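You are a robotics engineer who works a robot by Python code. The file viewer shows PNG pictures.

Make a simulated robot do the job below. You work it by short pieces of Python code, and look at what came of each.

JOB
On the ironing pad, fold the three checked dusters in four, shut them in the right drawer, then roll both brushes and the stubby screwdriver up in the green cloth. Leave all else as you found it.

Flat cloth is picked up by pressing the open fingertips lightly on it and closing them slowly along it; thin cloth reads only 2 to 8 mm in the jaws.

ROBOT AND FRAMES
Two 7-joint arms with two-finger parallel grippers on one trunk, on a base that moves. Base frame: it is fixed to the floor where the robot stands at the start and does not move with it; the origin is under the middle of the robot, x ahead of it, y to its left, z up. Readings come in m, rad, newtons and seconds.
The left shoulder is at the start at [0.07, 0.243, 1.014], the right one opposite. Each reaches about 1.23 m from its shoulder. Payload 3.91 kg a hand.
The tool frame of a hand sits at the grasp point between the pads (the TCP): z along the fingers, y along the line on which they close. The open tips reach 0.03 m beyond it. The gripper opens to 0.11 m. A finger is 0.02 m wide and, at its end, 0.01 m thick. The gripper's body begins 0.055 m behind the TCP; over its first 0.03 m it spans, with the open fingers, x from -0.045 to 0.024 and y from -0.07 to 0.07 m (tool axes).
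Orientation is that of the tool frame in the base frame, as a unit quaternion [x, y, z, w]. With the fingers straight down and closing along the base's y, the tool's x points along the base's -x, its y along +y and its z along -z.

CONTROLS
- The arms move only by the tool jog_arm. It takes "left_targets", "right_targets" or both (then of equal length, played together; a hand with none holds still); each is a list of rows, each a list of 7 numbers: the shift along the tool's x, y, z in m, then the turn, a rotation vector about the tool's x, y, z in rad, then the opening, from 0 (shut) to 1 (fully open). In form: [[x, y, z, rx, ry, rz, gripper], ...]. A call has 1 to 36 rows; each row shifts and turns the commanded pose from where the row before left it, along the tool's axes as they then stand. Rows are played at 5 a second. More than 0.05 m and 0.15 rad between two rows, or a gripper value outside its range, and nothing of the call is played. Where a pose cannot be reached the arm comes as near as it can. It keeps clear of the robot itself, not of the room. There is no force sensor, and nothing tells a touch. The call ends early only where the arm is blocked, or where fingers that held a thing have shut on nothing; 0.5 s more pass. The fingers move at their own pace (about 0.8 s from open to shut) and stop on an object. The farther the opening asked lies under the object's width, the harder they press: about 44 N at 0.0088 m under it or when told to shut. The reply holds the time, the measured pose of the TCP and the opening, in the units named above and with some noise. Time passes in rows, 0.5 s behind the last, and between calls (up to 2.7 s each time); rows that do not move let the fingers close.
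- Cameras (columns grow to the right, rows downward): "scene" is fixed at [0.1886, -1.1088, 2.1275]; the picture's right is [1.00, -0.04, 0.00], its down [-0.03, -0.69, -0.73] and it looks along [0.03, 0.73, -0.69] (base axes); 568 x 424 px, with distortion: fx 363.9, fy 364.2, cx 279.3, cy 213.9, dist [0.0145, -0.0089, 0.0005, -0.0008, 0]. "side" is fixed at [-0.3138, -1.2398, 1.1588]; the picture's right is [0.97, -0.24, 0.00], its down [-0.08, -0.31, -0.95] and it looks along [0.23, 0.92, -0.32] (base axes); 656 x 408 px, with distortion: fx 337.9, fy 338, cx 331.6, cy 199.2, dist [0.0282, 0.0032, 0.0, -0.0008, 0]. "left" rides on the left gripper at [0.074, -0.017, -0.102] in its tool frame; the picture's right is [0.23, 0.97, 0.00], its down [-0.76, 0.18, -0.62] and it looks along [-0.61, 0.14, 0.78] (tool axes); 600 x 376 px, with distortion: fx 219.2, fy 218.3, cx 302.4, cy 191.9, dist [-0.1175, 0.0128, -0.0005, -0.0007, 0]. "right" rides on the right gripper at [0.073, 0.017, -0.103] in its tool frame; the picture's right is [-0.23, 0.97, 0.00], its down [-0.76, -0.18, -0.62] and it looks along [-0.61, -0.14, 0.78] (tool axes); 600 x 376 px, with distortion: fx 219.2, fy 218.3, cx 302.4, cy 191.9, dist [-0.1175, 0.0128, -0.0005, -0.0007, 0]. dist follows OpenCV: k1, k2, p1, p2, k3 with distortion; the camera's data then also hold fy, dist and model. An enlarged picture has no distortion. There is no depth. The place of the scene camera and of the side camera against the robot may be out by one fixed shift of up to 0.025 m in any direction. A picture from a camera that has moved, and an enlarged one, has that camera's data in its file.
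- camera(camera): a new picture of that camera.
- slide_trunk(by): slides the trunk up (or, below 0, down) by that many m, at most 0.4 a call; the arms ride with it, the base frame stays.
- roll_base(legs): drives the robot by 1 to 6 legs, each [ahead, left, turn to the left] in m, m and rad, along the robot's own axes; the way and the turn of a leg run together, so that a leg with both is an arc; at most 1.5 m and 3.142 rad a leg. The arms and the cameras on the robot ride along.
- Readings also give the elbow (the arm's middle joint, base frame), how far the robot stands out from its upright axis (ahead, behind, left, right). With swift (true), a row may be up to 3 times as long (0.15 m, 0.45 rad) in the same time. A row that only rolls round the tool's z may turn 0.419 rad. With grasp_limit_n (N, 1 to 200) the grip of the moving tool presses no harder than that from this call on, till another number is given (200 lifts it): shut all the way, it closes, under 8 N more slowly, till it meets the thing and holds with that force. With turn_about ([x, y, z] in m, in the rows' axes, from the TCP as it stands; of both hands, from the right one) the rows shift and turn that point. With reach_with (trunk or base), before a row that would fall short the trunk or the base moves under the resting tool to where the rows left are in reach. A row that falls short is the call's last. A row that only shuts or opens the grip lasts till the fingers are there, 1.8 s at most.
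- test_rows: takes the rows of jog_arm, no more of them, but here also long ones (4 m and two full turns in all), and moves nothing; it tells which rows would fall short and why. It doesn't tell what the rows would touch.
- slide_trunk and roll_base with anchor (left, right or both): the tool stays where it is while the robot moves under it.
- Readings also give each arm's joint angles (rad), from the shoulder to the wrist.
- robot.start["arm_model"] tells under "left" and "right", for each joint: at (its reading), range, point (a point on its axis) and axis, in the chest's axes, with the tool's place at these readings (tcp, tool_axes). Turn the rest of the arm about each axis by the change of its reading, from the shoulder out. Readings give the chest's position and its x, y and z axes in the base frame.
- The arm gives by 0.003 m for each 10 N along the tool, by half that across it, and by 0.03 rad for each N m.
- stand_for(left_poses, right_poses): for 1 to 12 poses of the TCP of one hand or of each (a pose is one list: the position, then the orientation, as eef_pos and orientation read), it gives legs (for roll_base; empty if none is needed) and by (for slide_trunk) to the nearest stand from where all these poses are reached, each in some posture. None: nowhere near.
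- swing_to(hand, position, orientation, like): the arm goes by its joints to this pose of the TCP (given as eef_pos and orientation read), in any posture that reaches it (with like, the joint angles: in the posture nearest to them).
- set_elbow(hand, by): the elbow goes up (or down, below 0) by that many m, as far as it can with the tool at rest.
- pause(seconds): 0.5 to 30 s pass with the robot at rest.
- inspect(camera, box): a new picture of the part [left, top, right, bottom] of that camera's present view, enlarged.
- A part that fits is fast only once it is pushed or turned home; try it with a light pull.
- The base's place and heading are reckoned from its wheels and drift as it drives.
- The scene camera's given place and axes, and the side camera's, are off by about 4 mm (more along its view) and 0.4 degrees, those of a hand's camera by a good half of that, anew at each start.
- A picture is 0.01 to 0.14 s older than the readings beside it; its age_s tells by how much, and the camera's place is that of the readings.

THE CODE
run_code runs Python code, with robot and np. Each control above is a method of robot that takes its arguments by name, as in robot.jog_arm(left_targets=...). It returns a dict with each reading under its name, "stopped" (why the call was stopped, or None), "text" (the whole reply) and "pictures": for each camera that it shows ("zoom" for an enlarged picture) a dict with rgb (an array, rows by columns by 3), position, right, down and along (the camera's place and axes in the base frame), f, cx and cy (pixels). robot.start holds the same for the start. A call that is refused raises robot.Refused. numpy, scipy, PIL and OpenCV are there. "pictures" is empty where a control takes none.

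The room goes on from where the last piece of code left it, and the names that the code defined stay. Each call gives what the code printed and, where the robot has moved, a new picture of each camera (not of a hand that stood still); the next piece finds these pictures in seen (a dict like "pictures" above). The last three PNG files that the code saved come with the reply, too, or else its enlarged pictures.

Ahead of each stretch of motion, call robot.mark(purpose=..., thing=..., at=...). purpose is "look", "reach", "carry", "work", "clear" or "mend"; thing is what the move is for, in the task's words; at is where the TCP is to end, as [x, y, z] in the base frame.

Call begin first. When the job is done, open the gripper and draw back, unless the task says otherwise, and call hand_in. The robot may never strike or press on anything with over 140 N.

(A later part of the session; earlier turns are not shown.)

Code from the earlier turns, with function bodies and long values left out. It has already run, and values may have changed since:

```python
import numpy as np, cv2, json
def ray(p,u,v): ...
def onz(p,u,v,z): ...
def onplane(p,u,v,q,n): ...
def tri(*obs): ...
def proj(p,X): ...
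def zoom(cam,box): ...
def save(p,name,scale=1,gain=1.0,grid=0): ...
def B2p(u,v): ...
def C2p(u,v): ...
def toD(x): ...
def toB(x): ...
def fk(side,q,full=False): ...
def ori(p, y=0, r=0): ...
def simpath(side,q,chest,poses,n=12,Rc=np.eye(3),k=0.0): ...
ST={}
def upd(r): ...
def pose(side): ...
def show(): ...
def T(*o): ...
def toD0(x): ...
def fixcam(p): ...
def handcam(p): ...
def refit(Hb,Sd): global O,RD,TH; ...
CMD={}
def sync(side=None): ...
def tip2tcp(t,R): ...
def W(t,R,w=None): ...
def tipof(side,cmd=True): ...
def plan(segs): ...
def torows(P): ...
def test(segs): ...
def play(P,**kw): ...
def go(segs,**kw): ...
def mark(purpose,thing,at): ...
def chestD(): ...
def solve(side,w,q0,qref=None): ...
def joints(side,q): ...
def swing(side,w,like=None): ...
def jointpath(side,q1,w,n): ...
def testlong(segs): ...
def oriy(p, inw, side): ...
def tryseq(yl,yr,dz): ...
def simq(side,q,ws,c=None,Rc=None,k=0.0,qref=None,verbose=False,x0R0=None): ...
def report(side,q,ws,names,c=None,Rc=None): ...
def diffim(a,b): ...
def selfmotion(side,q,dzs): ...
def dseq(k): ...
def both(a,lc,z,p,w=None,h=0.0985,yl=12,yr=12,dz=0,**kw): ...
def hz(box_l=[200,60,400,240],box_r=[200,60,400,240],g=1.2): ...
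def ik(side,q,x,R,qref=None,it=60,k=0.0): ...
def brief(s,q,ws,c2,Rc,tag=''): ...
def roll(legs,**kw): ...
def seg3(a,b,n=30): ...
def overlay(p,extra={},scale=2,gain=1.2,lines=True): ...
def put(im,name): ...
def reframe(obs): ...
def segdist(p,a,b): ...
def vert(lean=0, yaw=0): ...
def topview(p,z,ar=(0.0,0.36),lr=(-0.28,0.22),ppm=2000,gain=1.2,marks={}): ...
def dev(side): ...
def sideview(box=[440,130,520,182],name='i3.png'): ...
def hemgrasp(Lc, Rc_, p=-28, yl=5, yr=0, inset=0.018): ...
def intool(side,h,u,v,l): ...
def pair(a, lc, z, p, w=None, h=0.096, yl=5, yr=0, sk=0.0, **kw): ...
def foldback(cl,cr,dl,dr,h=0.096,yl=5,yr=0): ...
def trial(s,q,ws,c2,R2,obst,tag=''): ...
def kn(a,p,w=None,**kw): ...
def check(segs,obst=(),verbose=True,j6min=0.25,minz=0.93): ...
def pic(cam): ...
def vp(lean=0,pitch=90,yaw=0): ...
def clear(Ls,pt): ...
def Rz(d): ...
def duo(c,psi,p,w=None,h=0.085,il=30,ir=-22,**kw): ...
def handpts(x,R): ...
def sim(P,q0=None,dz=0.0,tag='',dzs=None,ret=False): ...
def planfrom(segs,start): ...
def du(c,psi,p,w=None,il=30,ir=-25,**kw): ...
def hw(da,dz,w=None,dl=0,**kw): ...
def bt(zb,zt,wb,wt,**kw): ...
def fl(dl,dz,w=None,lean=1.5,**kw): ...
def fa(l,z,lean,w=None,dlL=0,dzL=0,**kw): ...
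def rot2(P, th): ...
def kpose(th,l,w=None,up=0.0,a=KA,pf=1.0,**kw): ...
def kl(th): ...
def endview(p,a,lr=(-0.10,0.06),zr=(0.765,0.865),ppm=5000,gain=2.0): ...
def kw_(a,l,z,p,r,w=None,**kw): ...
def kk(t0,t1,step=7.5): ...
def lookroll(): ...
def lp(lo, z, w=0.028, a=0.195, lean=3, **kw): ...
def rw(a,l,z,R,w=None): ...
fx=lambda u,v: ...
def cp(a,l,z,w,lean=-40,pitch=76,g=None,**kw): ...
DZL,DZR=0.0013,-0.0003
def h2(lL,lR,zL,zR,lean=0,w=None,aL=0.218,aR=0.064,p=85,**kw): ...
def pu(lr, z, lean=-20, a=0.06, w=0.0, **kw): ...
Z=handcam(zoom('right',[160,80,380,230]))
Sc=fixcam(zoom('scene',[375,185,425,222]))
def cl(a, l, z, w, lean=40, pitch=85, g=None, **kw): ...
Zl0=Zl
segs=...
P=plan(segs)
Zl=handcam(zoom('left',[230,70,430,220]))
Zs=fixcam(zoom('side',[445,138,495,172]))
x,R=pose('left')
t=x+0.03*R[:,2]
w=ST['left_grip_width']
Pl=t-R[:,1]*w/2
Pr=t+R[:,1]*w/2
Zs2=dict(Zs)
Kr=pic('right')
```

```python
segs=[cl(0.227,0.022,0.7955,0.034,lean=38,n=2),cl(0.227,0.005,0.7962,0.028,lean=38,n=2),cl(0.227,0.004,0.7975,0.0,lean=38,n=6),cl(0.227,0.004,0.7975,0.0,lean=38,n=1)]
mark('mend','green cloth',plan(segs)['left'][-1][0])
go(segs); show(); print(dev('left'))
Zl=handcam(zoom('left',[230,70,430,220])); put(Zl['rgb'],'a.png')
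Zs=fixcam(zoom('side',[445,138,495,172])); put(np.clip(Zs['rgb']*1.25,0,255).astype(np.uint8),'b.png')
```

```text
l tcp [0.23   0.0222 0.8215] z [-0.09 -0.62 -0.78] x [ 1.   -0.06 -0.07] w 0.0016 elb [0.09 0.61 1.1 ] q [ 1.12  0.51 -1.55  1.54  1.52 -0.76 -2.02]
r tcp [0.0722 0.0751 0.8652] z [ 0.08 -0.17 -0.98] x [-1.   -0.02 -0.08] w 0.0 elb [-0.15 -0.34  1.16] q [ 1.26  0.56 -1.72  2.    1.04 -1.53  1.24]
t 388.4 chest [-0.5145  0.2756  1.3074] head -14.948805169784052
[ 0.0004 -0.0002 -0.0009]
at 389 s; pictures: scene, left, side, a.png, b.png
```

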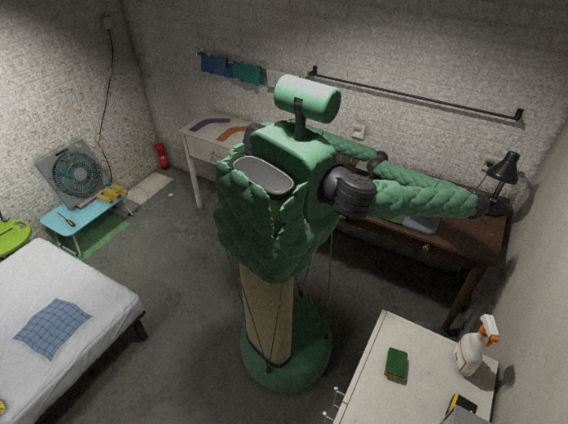

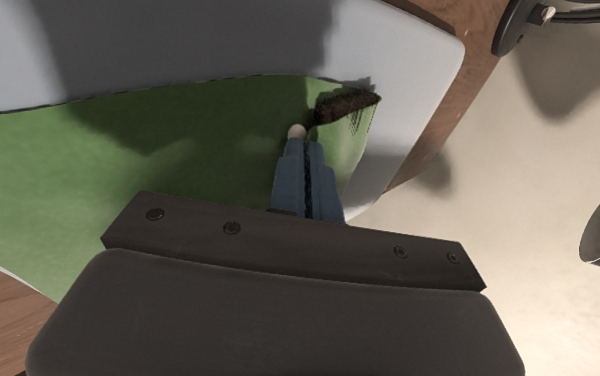

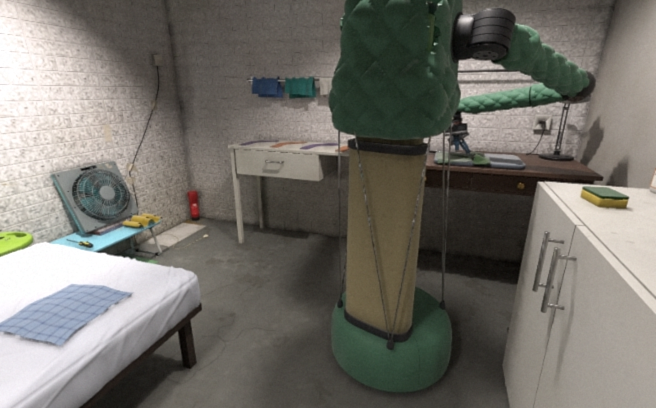

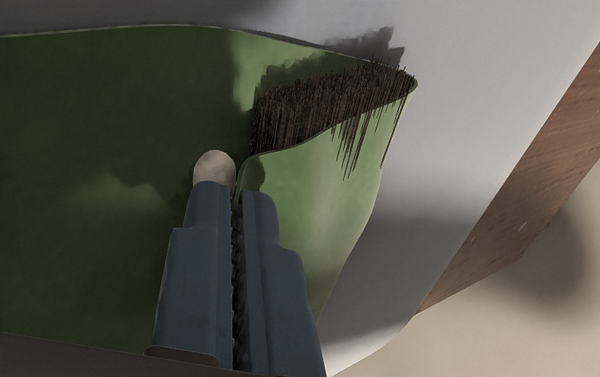

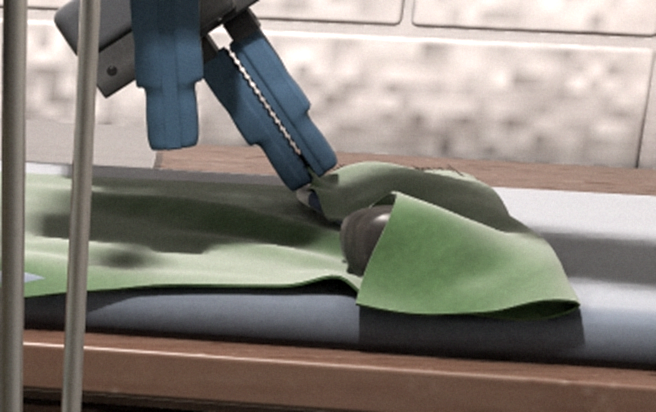

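```python
segs=[cl(0.232,-0.005,0.835,0.0,lean=30,n=2),cl(0.240,-0.035,0.862,0.0,lean=18,n=2),cl(0.246,-0.075,0.868,0.0,lean=5,n=2),cl(0.248,-0.105,0.858,0.0,lean=-5,n=2)]
P=plan(segs); P['right']=[list(CMD['right'])]*len(P['left']); o=sim(P)
o=sim(plan(segs+[cl(0.25,-0.14,0.83,0.0,lean=-12),cl(0.25,-0.165,0.80,0.0,lean=-15),cl(0.25,-0.19,0.795,0.0,lean=-15)]))
mark('mend','green cloth',P['left'][-1][0])
go(segs); show(); print(dev('left'))
Z=handcam(zoom('right',[90,60,330,240])); put((255*np.clip(Z['rgb']/255*1.5,0,1)**0.8).astype(np.uint8)[::-1,::-1],'a.png')
Zs=fixcam(zoom('side',[445,133,505,175])); put(np.clip(Zs['rgb']*1.25,0,255).astype(np.uint8),'b.png')
```

```text
l n 8 lim j2 0.43 |j6| 0.83 err 0.000 elb z>1.11 l>0.336 lamp arm 0.191 hand 0.188 bott 0.103 [ 1.39  0.03 -1.75  1.07  1.56 -1.43 -1.82] [0.11 0.34 1.2 ]
 r n 8 lim j6 0.48 |j6| 1.53 err 0.000 elb z>1.15 l>-0.338 lamp arm 0.219 hand 0.405 bott 0.385 [ 1.25  0.56 -1.72  1.98  1.05 -1.53  1.22] [-0.15 -0.34  1.15]
   hand-hand 0.041 arm-arm 0.061
 l n 12 lim j2 0.03 |j6| 0.83 err 0.010 elb z>1.11 l>0.152 lamp arm 0.100 hand 0.096 bott 0.103 [ 1.26 -0.37 -1.72  0.37  1.44 -1.56 -2.07] [-0.    0.15  1.15]
l tcp [ 0.2513 -0.1083  0.8877] z [-0.09  0.09 -0.99] x [ 1.    0.01 -0.09] w 0.0016 elb [0.11 0.34 1.21] q [ 1.4   0.04 -1.75  1.1   1.56 -1.43 -1.8 ]
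r tcp [0.0721 0.0751 0.8653] z [ 0.08 -0.17 -0.98] x [-1.   -0.02 -0.08] w 0.0 elb [-0.15 -0.34  1.16] q [ 1.26  0.56 -1.72  2.    1.04 -1.54  1.24]
t 390.7 chest [-0.5142  0.2731  1.3068] head -14.948805169784052
[ 0.0006 -0.0007 -0.0014]
at 391 s; pictures: scene, left, side, a.png, b.png
```

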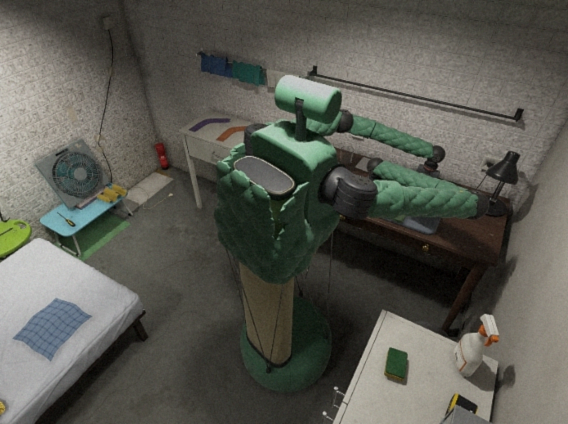

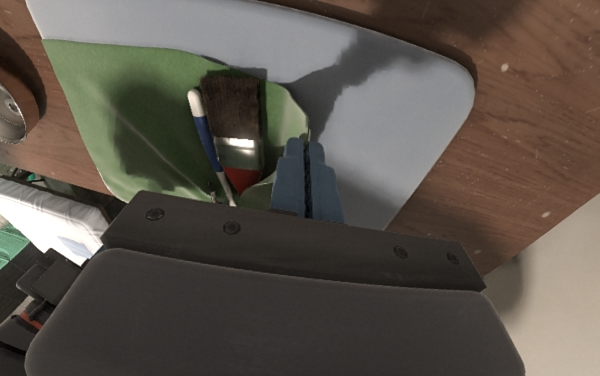

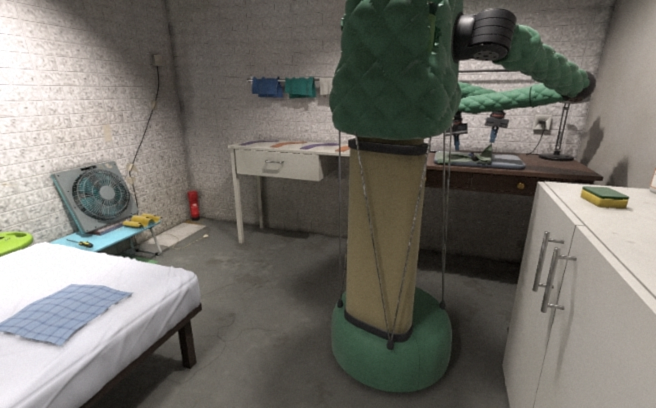

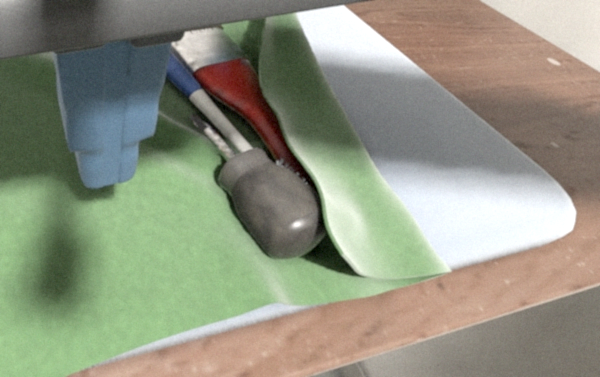

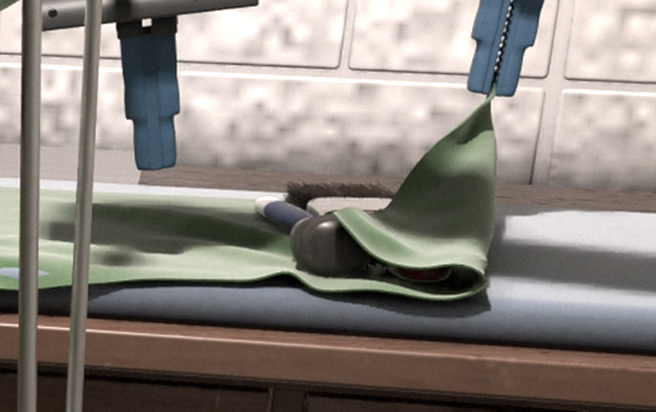

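```python
Zl=handcam(zoom('left',[150,50,330,230])); put(topview(Zl,0.795,ar=(0.04,0.30),lr=(-0.12,0.06),ppm=3200,gain=1.3),'a.png')
Z=handcam(zoom('right',[150,90,290,240])); put(topview(Z,0.795,ar=(0.0,0.22),lr=(-0.12,0.06),ppm=3200,gain=1.6),'b.png')
print(Zl['position'],Z['position'])
```

```text
[ 0.3339 -0.0992  0.9839] [-0.0092  0.1061  0.9568]
at 391 s; pictures: a.png, b.png
```

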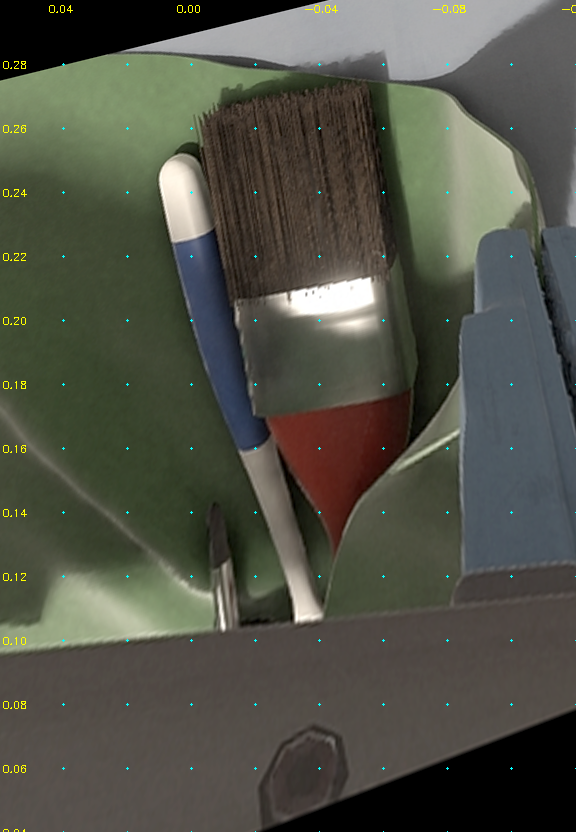

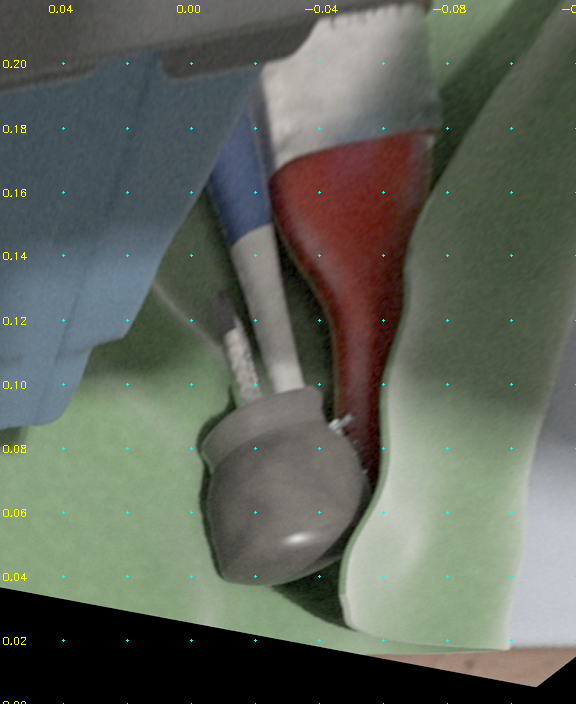

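```python
Rs=vp(0,85,8)
segs=[dict(left=cl(0.250,-0.135,0.850,0.0,lean=0)['left'],right=W([0.066,0.02,0.85],vp(-4,85,5),0.035),n=2),
      dict(left=cl(0.252,-0.158,0.825,0.0,lean=0)['left'],right=W([0.062,-0.015,0.842],Rs,0.047),n=2)]
P=plan(segs); o=sim(P)
```

```text
l n 4 lim j2 0.34 |j6| 1.34 err 0.000 elb z>1.18 l>0.291 lamp arm 0.161 hand 0.165 bott 0.235 [ 1.34 -0.06 -1.73  0.92  1.55 -1.34 -1.89] [0.09 0.29 1.18]
 r n 4 lim j4 0.48 |j6| 1.32 err 0.000 elb z>1.16 l>-0.419 lamp arm 0.237 hand 0.307 bott 0.316 [ 1.25  0.78 -1.69  2.03  1.14 -1.32  0.91] [-0.23 -0.42  1.17]
   hand-hand 0.097 arm-arm 0.065
at 391 s; pictures: none, as the robot has not moved
```

```python
mark('reach','stubby screwdriver',P['right'][-1][0])
go(segs); show(); print(dev('left'),dev('right'))
Z=handcam(zoom('right',[190,70,390,230])); put((255*np.clip(Z['rgb']/255*1.5,0,1)**0.8).astype(np.uint8)[::-1,::-1],'a.png')
Zs=fixcam(zoom('side',[452,138,512,178])); put(np.clip(Zs['rgb']*1.25,0,255).astype(np.uint8),'b.png')
Kr=pic('right'); put(topview(Kr,0.797,ar=(-0.02,0.18),lr=(-0.18,0.06),ppm=3200,gain=1.6),'c.png')
```

```text
l tcp [ 0.255  -0.1583  0.8545] z [-0.09 -0.   -1.  ] x [ 1.   -0.   -0.09] w 0.0016 elb [0.09 0.3  1.18] q [ 1.34 -0.04 -1.72  0.96  1.53 -1.34 -1.87]
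r tcp [ 0.0595 -0.0151  0.8729] z [ 0.09  0.01 -1.  ] x [-0.99 -0.14 -0.09] w 0.047 elb [-0.24 -0.42  1.18] q [ 1.26  0.78 -1.69  2.05  1.13 -1.33  0.93]
t 392.9 chest [-0.515   0.2713  1.3067] head -14.948805169784052
[ 0.0004 -0.0003 -0.0017] [0.0001 0.0002 0.001 ]
at 393 s; pictures: scene, right, left, side, a.png, b.png, c.png
```

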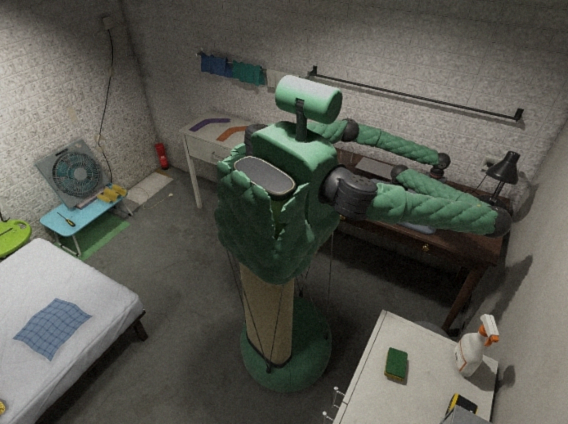

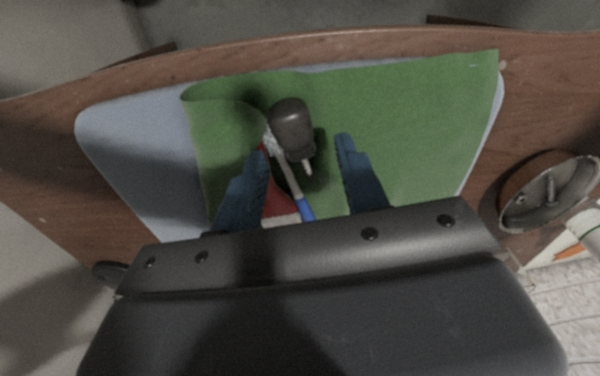

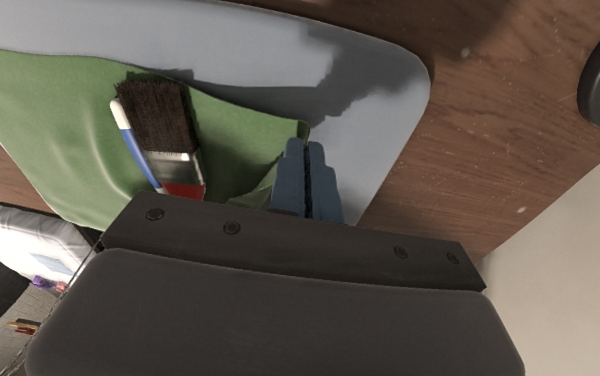

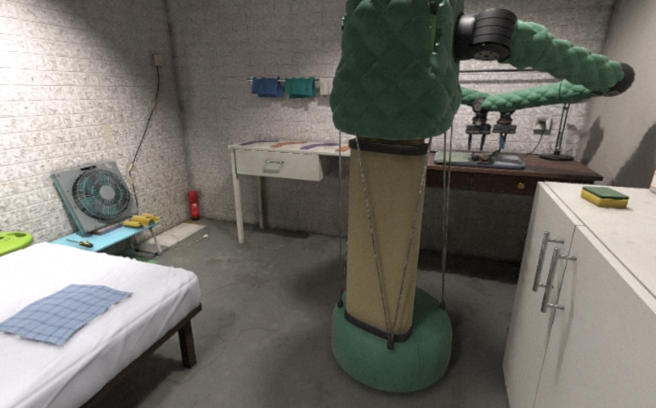

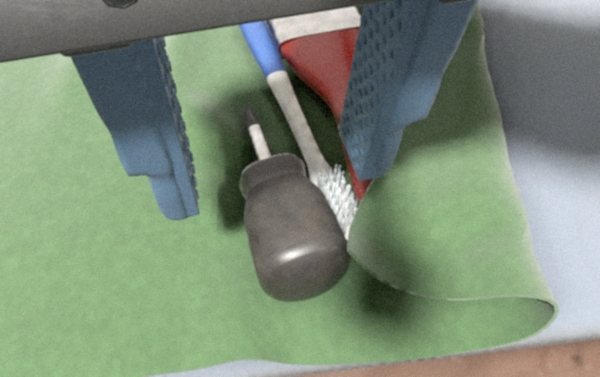

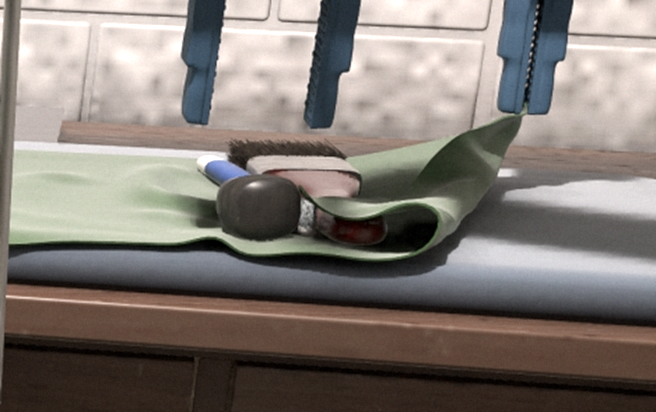

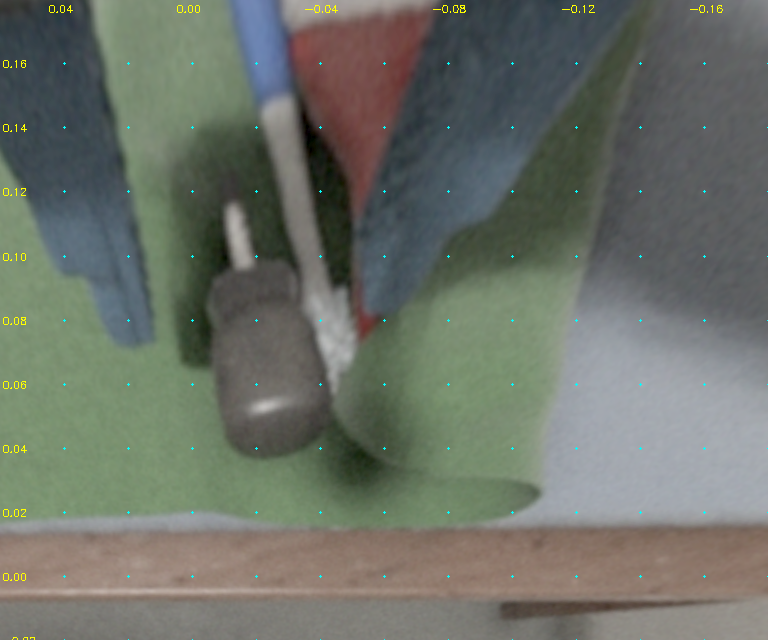

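```python
H_,W_=Z['rgb'].shape[:2]
x,R=pose('right'); t=x+0.03*R[:,2]; w=ST['right_grip_width']
A_=np.array([t+R[:,1]*w/2+0.01*R[:,0],t-R[:,1]*w/2+0.01*R[:,0]]); print(A_, proj(Zs,A_), [fx(*u) for u in proj(Z,A_)])
Zs2=dict(Zs); Zs2['position']=Zs['position']+[0,-0.0075,0]
for nm,a_,b_ in (('Lf',(199,214),(208,123)),('Rf',(362,180),(307,127)),('corner',(348,245),(318,200)),('dip',(420,297),(370,217)),('fold',(556,312),(444,222)),('sd end',(302,285),(258,210)),('wrinkle',(250,360),(213,238))):
    print(nm,tri((Z,*fx(*a_)),(Zs2,*b_)))
Zs=fixcam(zoom('side',[468,150,496,168])); put((255*np.clip(Zs['rgb']/255*1.3,0,1)**0.7).astype(np.uint8),'b.png')
```

```text
[[ 0.0491  0.0071  0.8421]
 [ 0.0556 -0.0394  0.8422]] [[233.3792 125.3964]
 [331.788  128.2384]] [(np.float64(194.6993068019566), np.float64(210.88477448560297)), (np.float64(347.51602562665454), np.float64(177.7576373479812))]
Lf (array([0.0486, 0.0088, 0.8421]), [0.003, 0.003])
Rf (array([ 0.0533, -0.0391,  0.8433]), [0.0041, 0.0041])
corner (array([ 0.0507, -0.0435,  0.8061]), [0.0012, 0.0012])
dip (array([ 0.0321, -0.0655,  0.8021]), [0.0022, 0.0022])
fold (array([ 0.022 , -0.1018,  0.8052]), [0.0019, 0.0019])
sd end (array([ 0.0404, -0.0204,  0.8016]), [0.0041, 0.0041])
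wrinkle (array([ 0.0224, -0.0002,  0.7889]), [0.0046, 0.0046])
at 393 s; pictures: b.png
```

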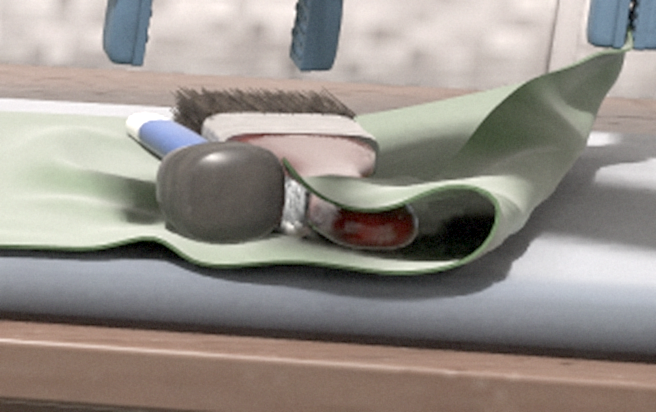

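```python
segs=[dict(right=W([0.074,-0.0195,0.822],Rs,0.044),n=1),dict(right=W([0.074,-0.0195,0.7985],Rs,0.044),n=3),dict(right=W([0.074,-0.0195,0.7985],Rs,0.0),n=1)]
mark('reach','stubby screwdriver',plan(segs)['right'][-1][0])
go(segs,grasp_limit_n=20); show(); print(dev('right'))
Z=handcam(zoom('right',[190,70,390,230])); put((255*np.clip(Z['rgb']/255*1.5,0,1)**0.8).astype(np.uint8)[::-1,::-1],'a.png')
Zs=fixcam(zoom('side',[464,146,500,169])); put((255*np.clip(Zs['rgb']/255*1.3,0,1)**0.7).astype(np.uint8),'b.png')
```

```text
right off [ 0.0007 -0.      0.0038] [-0.0028  0.0036 -0.0036]
l tcp [ 0.2551 -0.1581  0.8545] z [-0.09 -0.   -1.  ] x [ 1.   -0.   -0.09] w 0.0016 elb [0.09 0.3  1.18] q [ 1.34 -0.05 -1.72  0.95  1.54 -1.34 -1.87]
r tcp [ 0.0721 -0.0199  0.8322] z [ 0.08  0.01 -1.  ] x [-0.99 -0.14 -0.08] w 0.0329 elb [-0.23 -0.41  1.16] q [ 1.22  0.76 -1.7   1.98  1.1  -1.28  0.9 ]
t 395.2 chest [-0.5155  0.2717  1.3074] head -14.948805169784052
[ 0.0007 -0.      0.0038]
at 396 s; pictures: scene, right, side, a.png, b.png
```

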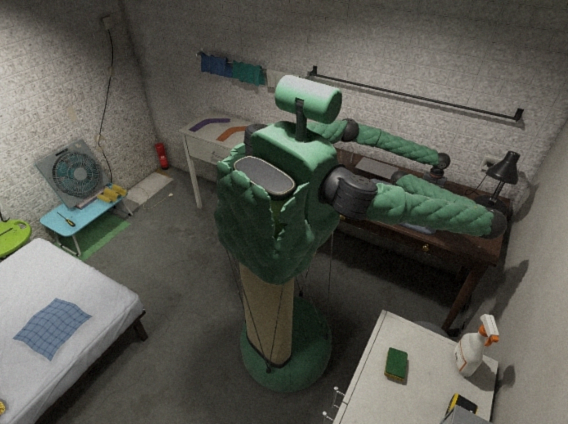

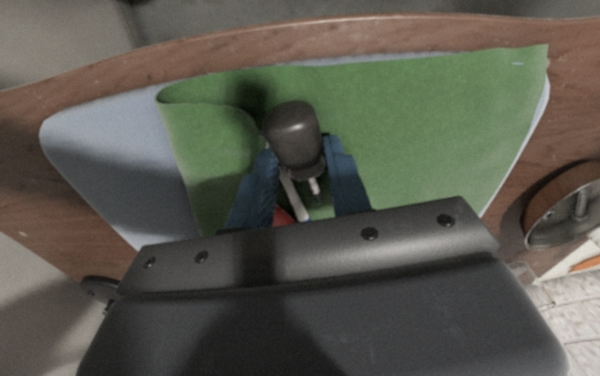

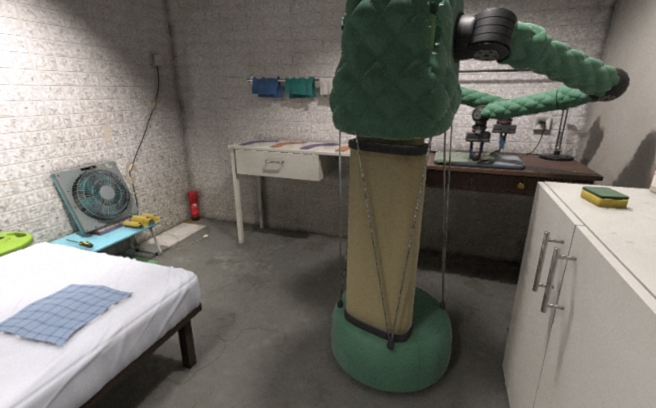

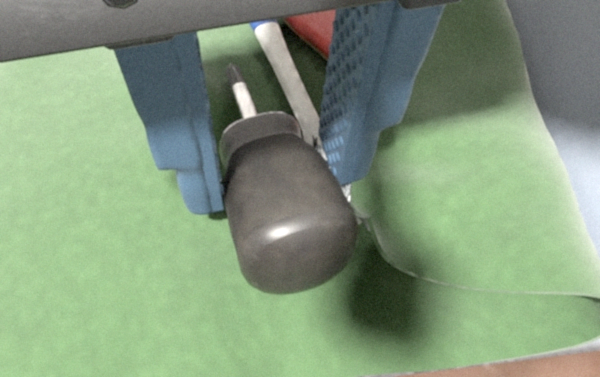

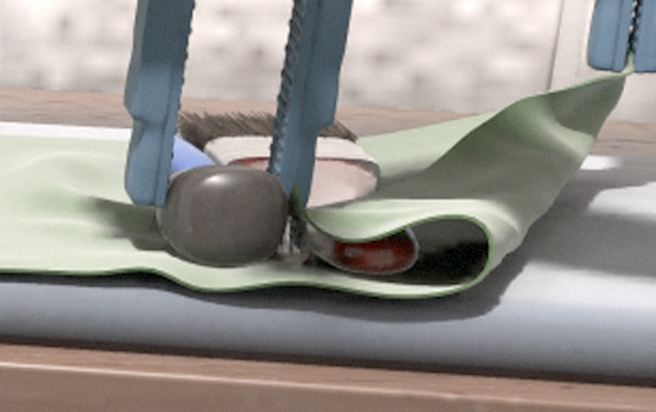

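```python
segs=[dict(right=W([0.076,-0.0195,0.818],Rs,0.0),n=3),dict(right=W([0.105,-0.028,0.822],vp(0,84,7),0.0),n=2),dict(right=W([0.122,-0.045,0.818],vp(0,82,6),0.0),n=2)]
P=plan(segs); P['left']=[list(CMD['left'])]*len(P['right']); o=sim(P)
mark('carry','stubby screwdriver',P['right'][-1][0])
go(segs); show(); print(dev('right'))
Z=handcam(zoom('right',[190,70,390,230])); put((255*np.clip(Z['rgb']/255*1.5,0,1)**0.8).astype(np.uint8)[::-1,::-1],'a.png')
Zs=fixcam(zoom('side',[464,146,500,169])); put((255*np.clip(Zs['rgb']/255*1.3,0,1)**0.7).astype(np.uint8),'b.png')
put(zoom('left',[90,60,290,220])['rgb'],'c.png')
```

```text
r n 7 lim j4 0.54 |j6| 1.24 err 0.000 elb z>1.16 l>-0.413 lamp arm 0.209 hand 0.274 bott 0.318 [ 1.24  0.76 -1.68  1.89  1.12 -1.24  0.85] [-0.23 -0.41  1.16]
 l n 7 lim j2 0.34 |j6| 1.35 err 0.000 elb z>1.17 l>0.291 lamp arm 0.161 hand 0.165 bott 0.253 [ 1.33 -0.06 -1.72  0.92  1.54 -1.35 -1.9 ] [0.09 0.29 1.17]
   hand-hand 0.038 arm-arm 0.038
l tcp [ 0.2552 -0.1583  0.8545] z [-0.09 -0.   -1.  ] x [ 1.   -0.   -0.09] w 0.0016 elb [0.09 0.3  1.18] q [ 1.34 -0.04 -1.72  0.96  1.53 -1.34 -1.87]
r tcp [ 0.1177 -0.0454  0.8486] z [ 0.14  0.02 -0.99] x [-0.98 -0.11 -0.14] w 0.0328 elb [-0.23 -0.41  1.17] q [ 1.24  0.77 -1.67  1.91  1.11 -1.25  0.86]
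t 397.4 chest [-0.5147  0.2709  1.3073] head -14.948805169784052
[-0.0001  0.0001  0.0009]
at 397 s; pictures: scene, right, side, a.png, b.png, c.png
```

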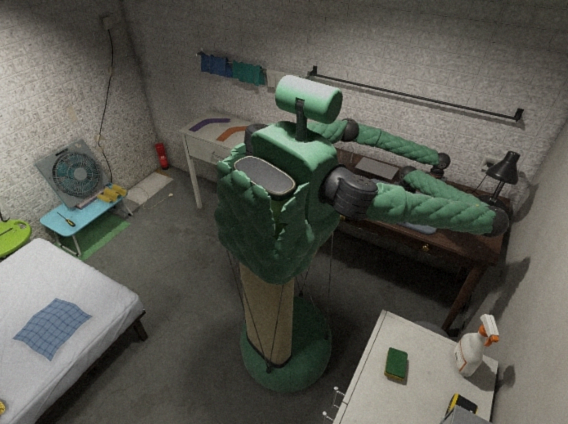

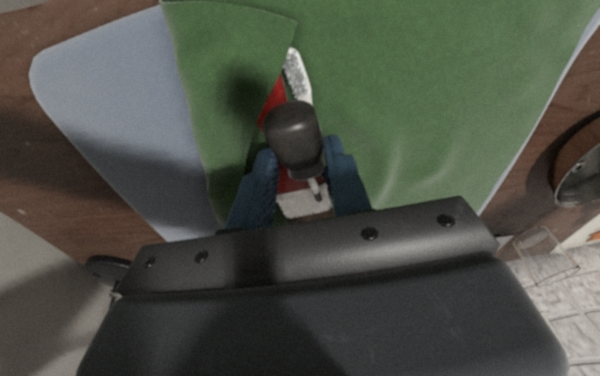

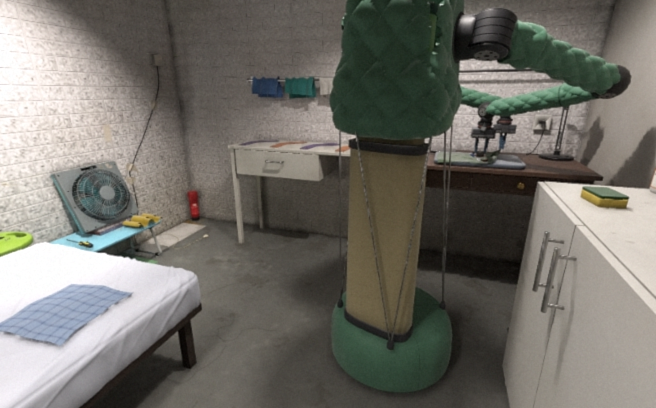

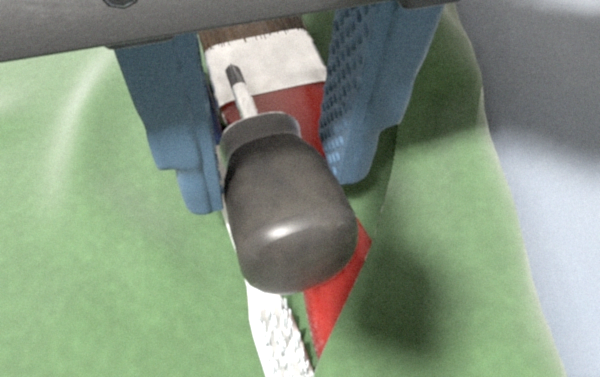

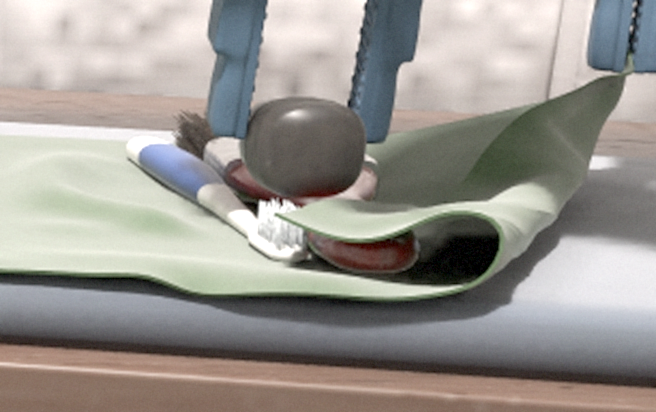

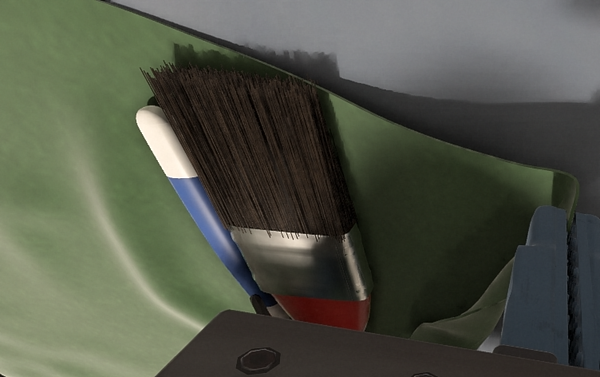

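```python
Rp=vp(0,82,6)
go([dict(right=W([0.122,-0.045,0.8108],Rp,0.0),n=2)]); print(dev('right'))
segs=[dict(right=W([0.122,-0.045,0.8108],Rp,0.046),n=3),dict(right=W([0.116,-0.045,0.842],Rp,0.046),n=2),cp(0.045,-0.005,0.822,0.036,lean=-28,pitch=82)]
mark('clear','stubby screwdriver',plan(segs)['right'][-1][0])
go(segs,grasp_limit_n=40); show(); print(dev('right'))
Z=handcam(zoom('right',[190,70,390,230])); put((255*np.clip(Z['rgb']/255*1.5,0,1)**0.8).astype(np.uint8)[::-1,::-1],'a.png')
Zs=fixcam(zoom('side',[460,144,500,169])); put((255*np.clip(Zs['rgb']/255*1.3,0,1)**0.7).astype(np.uint8),'b.png')
put(zoom('left',[90,60,290,220])['rgb'],'c.png')
```

```text
right off [0.0003 0.0002 0.004 ] [-0.0002  0.004   0.0029]
[0.0003 0.0002 0.004 ]
l tcp [ 0.2553 -0.158   0.8546] z [-0.09 -0.   -1.  ] x [ 1.   -0.   -0.09] w 0.0016 elb [0.09 0.3  1.18] q [ 1.34 -0.04 -1.72  0.96  1.53 -1.34 -1.87]
r tcp [ 0.0402 -0.0066  0.8573] z [ 0.14 -0.46 -0.88] x [-0.99 -0.06 -0.13] w 0.0354 elb [-0.17 -0.36  1.17] q [ 1.29  0.62 -1.84  2.07  0.87 -1.74  1.26]
t 401.1 chest [-0.5147  0.272   1.3071] head -14.948805169784052
[-0.0006  0.0004  0.0006]
at 401 s; pictures: scene, right, side, a.png, b.png, c.png
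```

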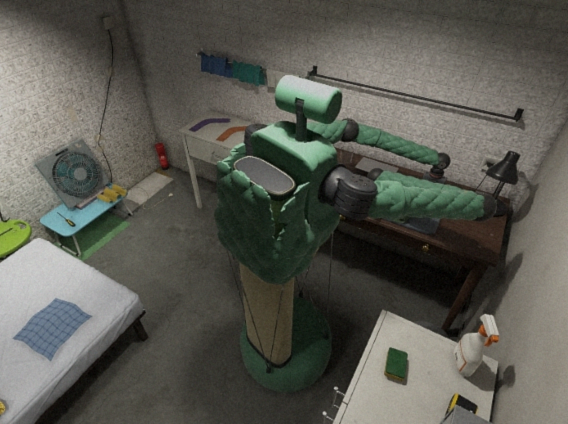

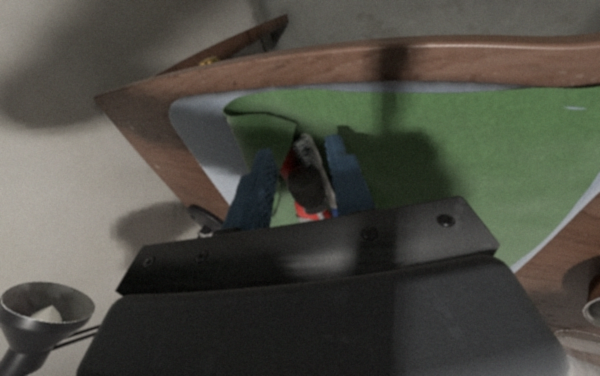

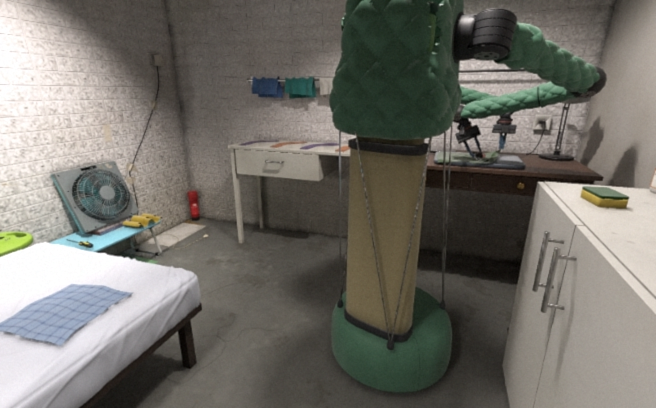

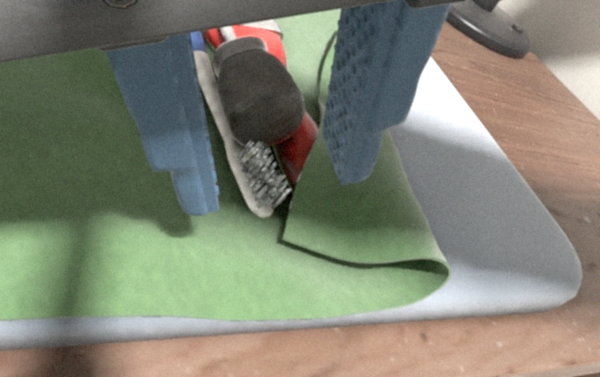

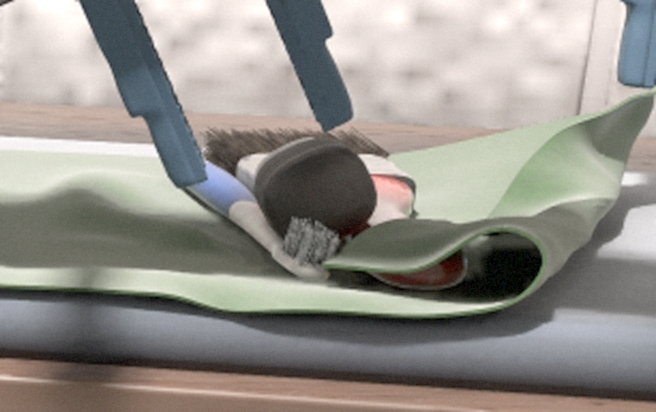

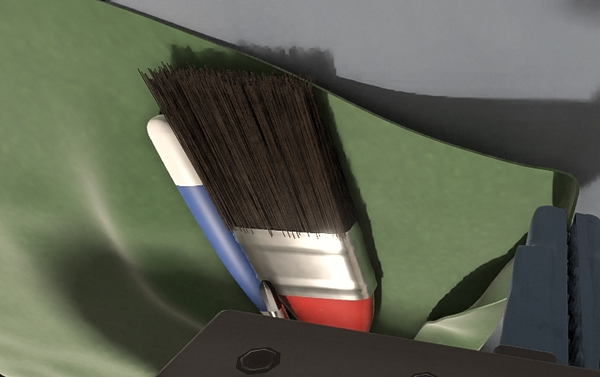

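```python
H_,W_=Z['rgb'].shape[:2]
x,R=pose('right'); t=x+0.03*R[:,2]; w=ST['right_grip_width']
A_=np.array([t+R[:,1]*w/2+0.01*R[:,0],t-R[:,1]*w/2+0.01*R[:,0]]); print(A_)
Zs2=dict(Zs); Zs2['position']=Zs['position']+[0,-0.0075,0]
for nm,a_,b_ in (('Lf',(218,211),(206,178)),('Rf',(341,182),(325,131)),('corner',(283,241),(325,265)),('dip',(365,265),(420,266)),('fold',(449,270),(548,262)),('sd end',(268,128),(322,195)),('tb head',(264,216),(315,276))):
    print(nm,tri((Z,*fx(*a_)),(Zs2,*b_)))
```

```text
[[ 0.0346 -0.0055  0.8215]
 [ 0.0345 -0.0368  0.8381]]
Lf (array([ 0.0307, -0.0021,  0.823 ]), [0.003, 0.003])
Rf (array([ 0.0305, -0.035 ,  0.8408]), [0.0023, 0.0023])
corner (array([ 0.0402, -0.0418,  0.7946]), [0.0022, 0.0022])
dip (array([ 0.0276, -0.0695,  0.7996]), [0.0033, 0.0033])
fold (array([ 0.0231, -0.106 ,  0.8045]), [0.0032, 0.0032])
sd end (array([ 0.0839, -0.0412,  0.809 ]), [0.001, 0.001])
tb head (array([ 0.0554, -0.0409,  0.7878]), [0.0023, 0.0023])
at 401 s; pictures: none, as the robot has not moved
```

```python
k=dict(lean=-35,pitch=88)
segs=[cp(0.0425,-0.030,0.797,0.03,n=2,**k),cp(0.0425,-0.037,0.7903,0.028,n=2,**k),cp(0.0425,-0.052,0.7903,0.026,n=3,**k),cp(0.0425,-0.054,0.7935,0.0,n=6,**k),cp(0.0425,-0.054,0.7935,0.0,n=1,**k)]
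P=plan(segs); P['left']=[list(CMD['left'])]*len(P['right']); o=sim(P)
mark('reach','green cloth',P['right'][-1][0])
go(segs); show(); print(dev('right'))
Z=handcam(zoom('right',[190,70,390,230])); put((255*np.clip(Z['rgb']/255*1.5,0,1)**0.8).astype(np.uint8)[::-1,::-1],'a.png')
Zs=fixcam(zoom('side',[460,144,500,169])); put((255*np.clip(Zs['rgb']/255*1.3,0,1)**0.7).astype(np.uint8),'b.png')
```

```text
r n 14 lim j6 0.19 |j6| 1.76 err 0.000 elb z>1.15 l>-0.360 lamp arm 0.221 hand 0.356 bott 0.377 [ 1.27  0.59 -1.89  1.95  0.89 -1.8   1.22] [-0.16 -0.35  1.15]
 l n 14 lim j2 0.34 |j6| 1.35 err 0.000 elb z>1.17 l>0.291 lamp arm 0.161 hand 0.165 bott 0.252 [ 1.33 -0.06 -1.72  0.92  1.54 -1.35 -1.89] [0.09 0.29 1.17]
   hand-hand 0.121 arm-arm 0.085
l tcp [ 0.2549 -0.1581  0.8545] z [-0.09 -0.   -1.  ] x [ 1.   -0.   -0.09] w 0.0016 elb [0.09 0.3  1.18] q [ 1.34 -0.05 -1.72  0.95  1.53 -1.34 -1.87]
r tcp [ 0.041  -0.0372  0.819 ] z [ 0.03 -0.57 -0.82] x [-1.   -0.02 -0.03] w 0.0016 elb [-0.16 -0.35  1.16] q [ 1.27  0.59 -1.89  1.96  0.89 -1.81  1.23]
t 404.1 chest [-0.5148  0.2722  1.3083] head -14.948805169784052
[-0.0004 -0.0004  0.0009]
at 404 s; pictures: scene, right, side, a.png, b.png
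```

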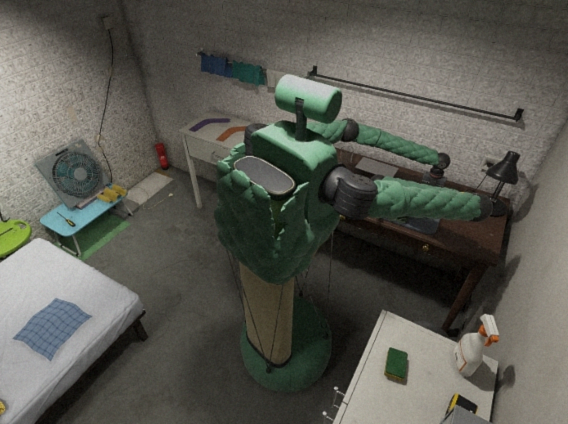

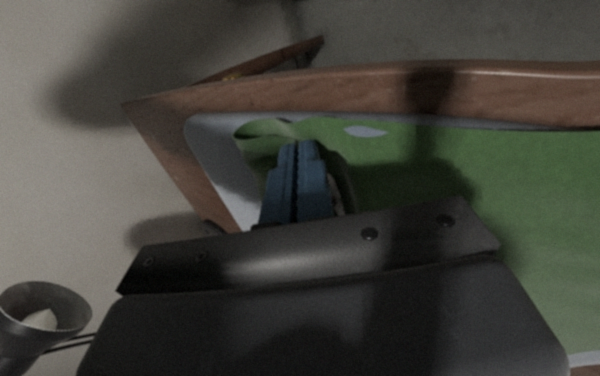

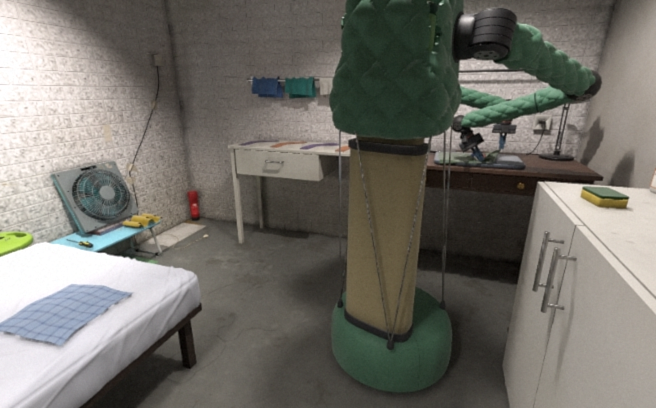

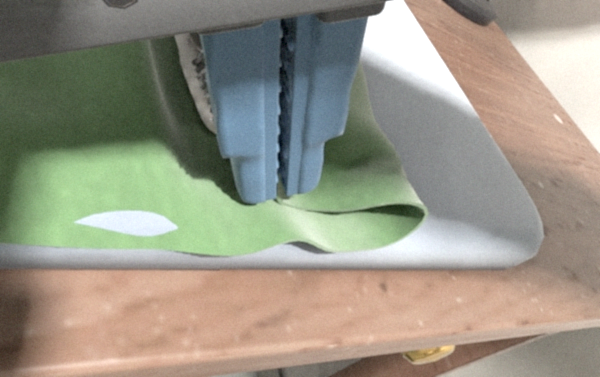

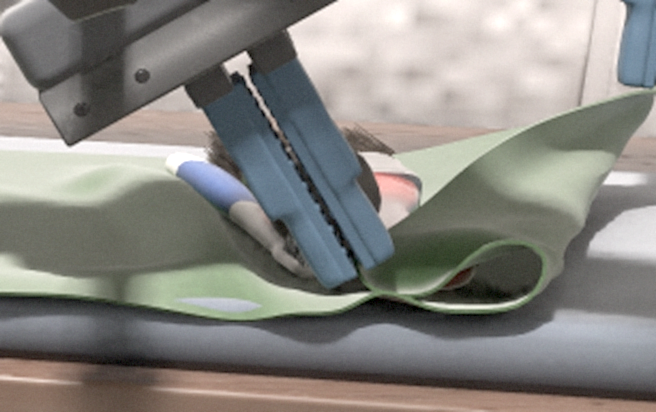

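```python
def two(near,far,lr,ll,w=0.0,**kw):
    return dict(right=cp(*near,w,lean=lr,pitch=88)['right'],left=cl(*far,w,lean=ll,pitch=86)['left'],**kw)
segs=[two((0.036,-0.072,0.822),(0.256,-0.135,0.848),-28,3,n=2),
      two((0.030,-0.078,0.852),(0.260,-0.085,0.864),-20,10,n=3),
      two((0.026,-0.045,0.852),(0.260,-0.030,0.856),-25,20,n=3),
      two((0.024,-0.018,0.830),(0.258,0.002,0.832),-32,30,n=2),
      two((0.024,-0.008,0.803),(0.255,0.014,0.806),-35,35,n=2)]
P=plan(segs); o=sim(P)
mark('work','green cloth',P['right'][-1][0])
go(segs); show(); print(dev('right'),dev('left'))
Zs=fixcam(zoom('side',[455,141,500,169])); put((255*np.clip(Zs['rgb']/255*1.3,0,1)**0.7).astype(np.uint8),'b.png')
put(zoom('left',[200,60,440,230])['rgb'],'c.png')
Z=handcam(zoom('right',[170,70,390,230])); put((255*np.clip(Z['rgb']/255*1.5,0,1)**0.8).astype(np.uint8)[::-1,::-1],'a.png')
```

```text
l n 12 lim j2 0.39 |j6| 0.81 err 0.000 elb z>1.11 l>0.314 lamp arm 0.176 hand 0.173 bott 0.091 [ 1.14  0.5  -1.55  1.48  1.53 -0.81 -2.04] [0.1  0.59 1.11]
 r n 12 lim j6 0.16 |j6| 1.63 err 0.000 elb z>1.15 l>-0.418 lamp arm 0.211 hand 0.298 bott 0.326 [ 1.26  0.53 -1.89  1.98  0.92 -1.85  1.3 ] [-0.14 -0.33  1.15]
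   hand-hand 0.099 arm-arm 0.103
l tcp [0.2579 0.0313 0.8309] z [-0.07 -0.57 -0.82] x [ 1.   -0.04 -0.06] w 0.0016 elb [0.1  0.6  1.11] q [ 1.16  0.5  -1.56  1.5   1.52 -0.81 -2.02]
r tcp [0.023  0.0089 0.8283] z [ 0.03 -0.57 -0.82] x [-1.   -0.02 -0.02] w 0.0014 elb [-0.13 -0.33  1.17] q [ 1.32  0.52 -1.94  2.    0.96 -1.82  1.34]
t 407.7 chest [-0.5144  0.2755  1.3067] head -14.948805169784052
[ 0.0001 -0.0003  0.0007] [ 0.0008  0.0001 -0.0009]
at 408 s; pictures: scene, right, left, side, b.png, c.png, a.png
```

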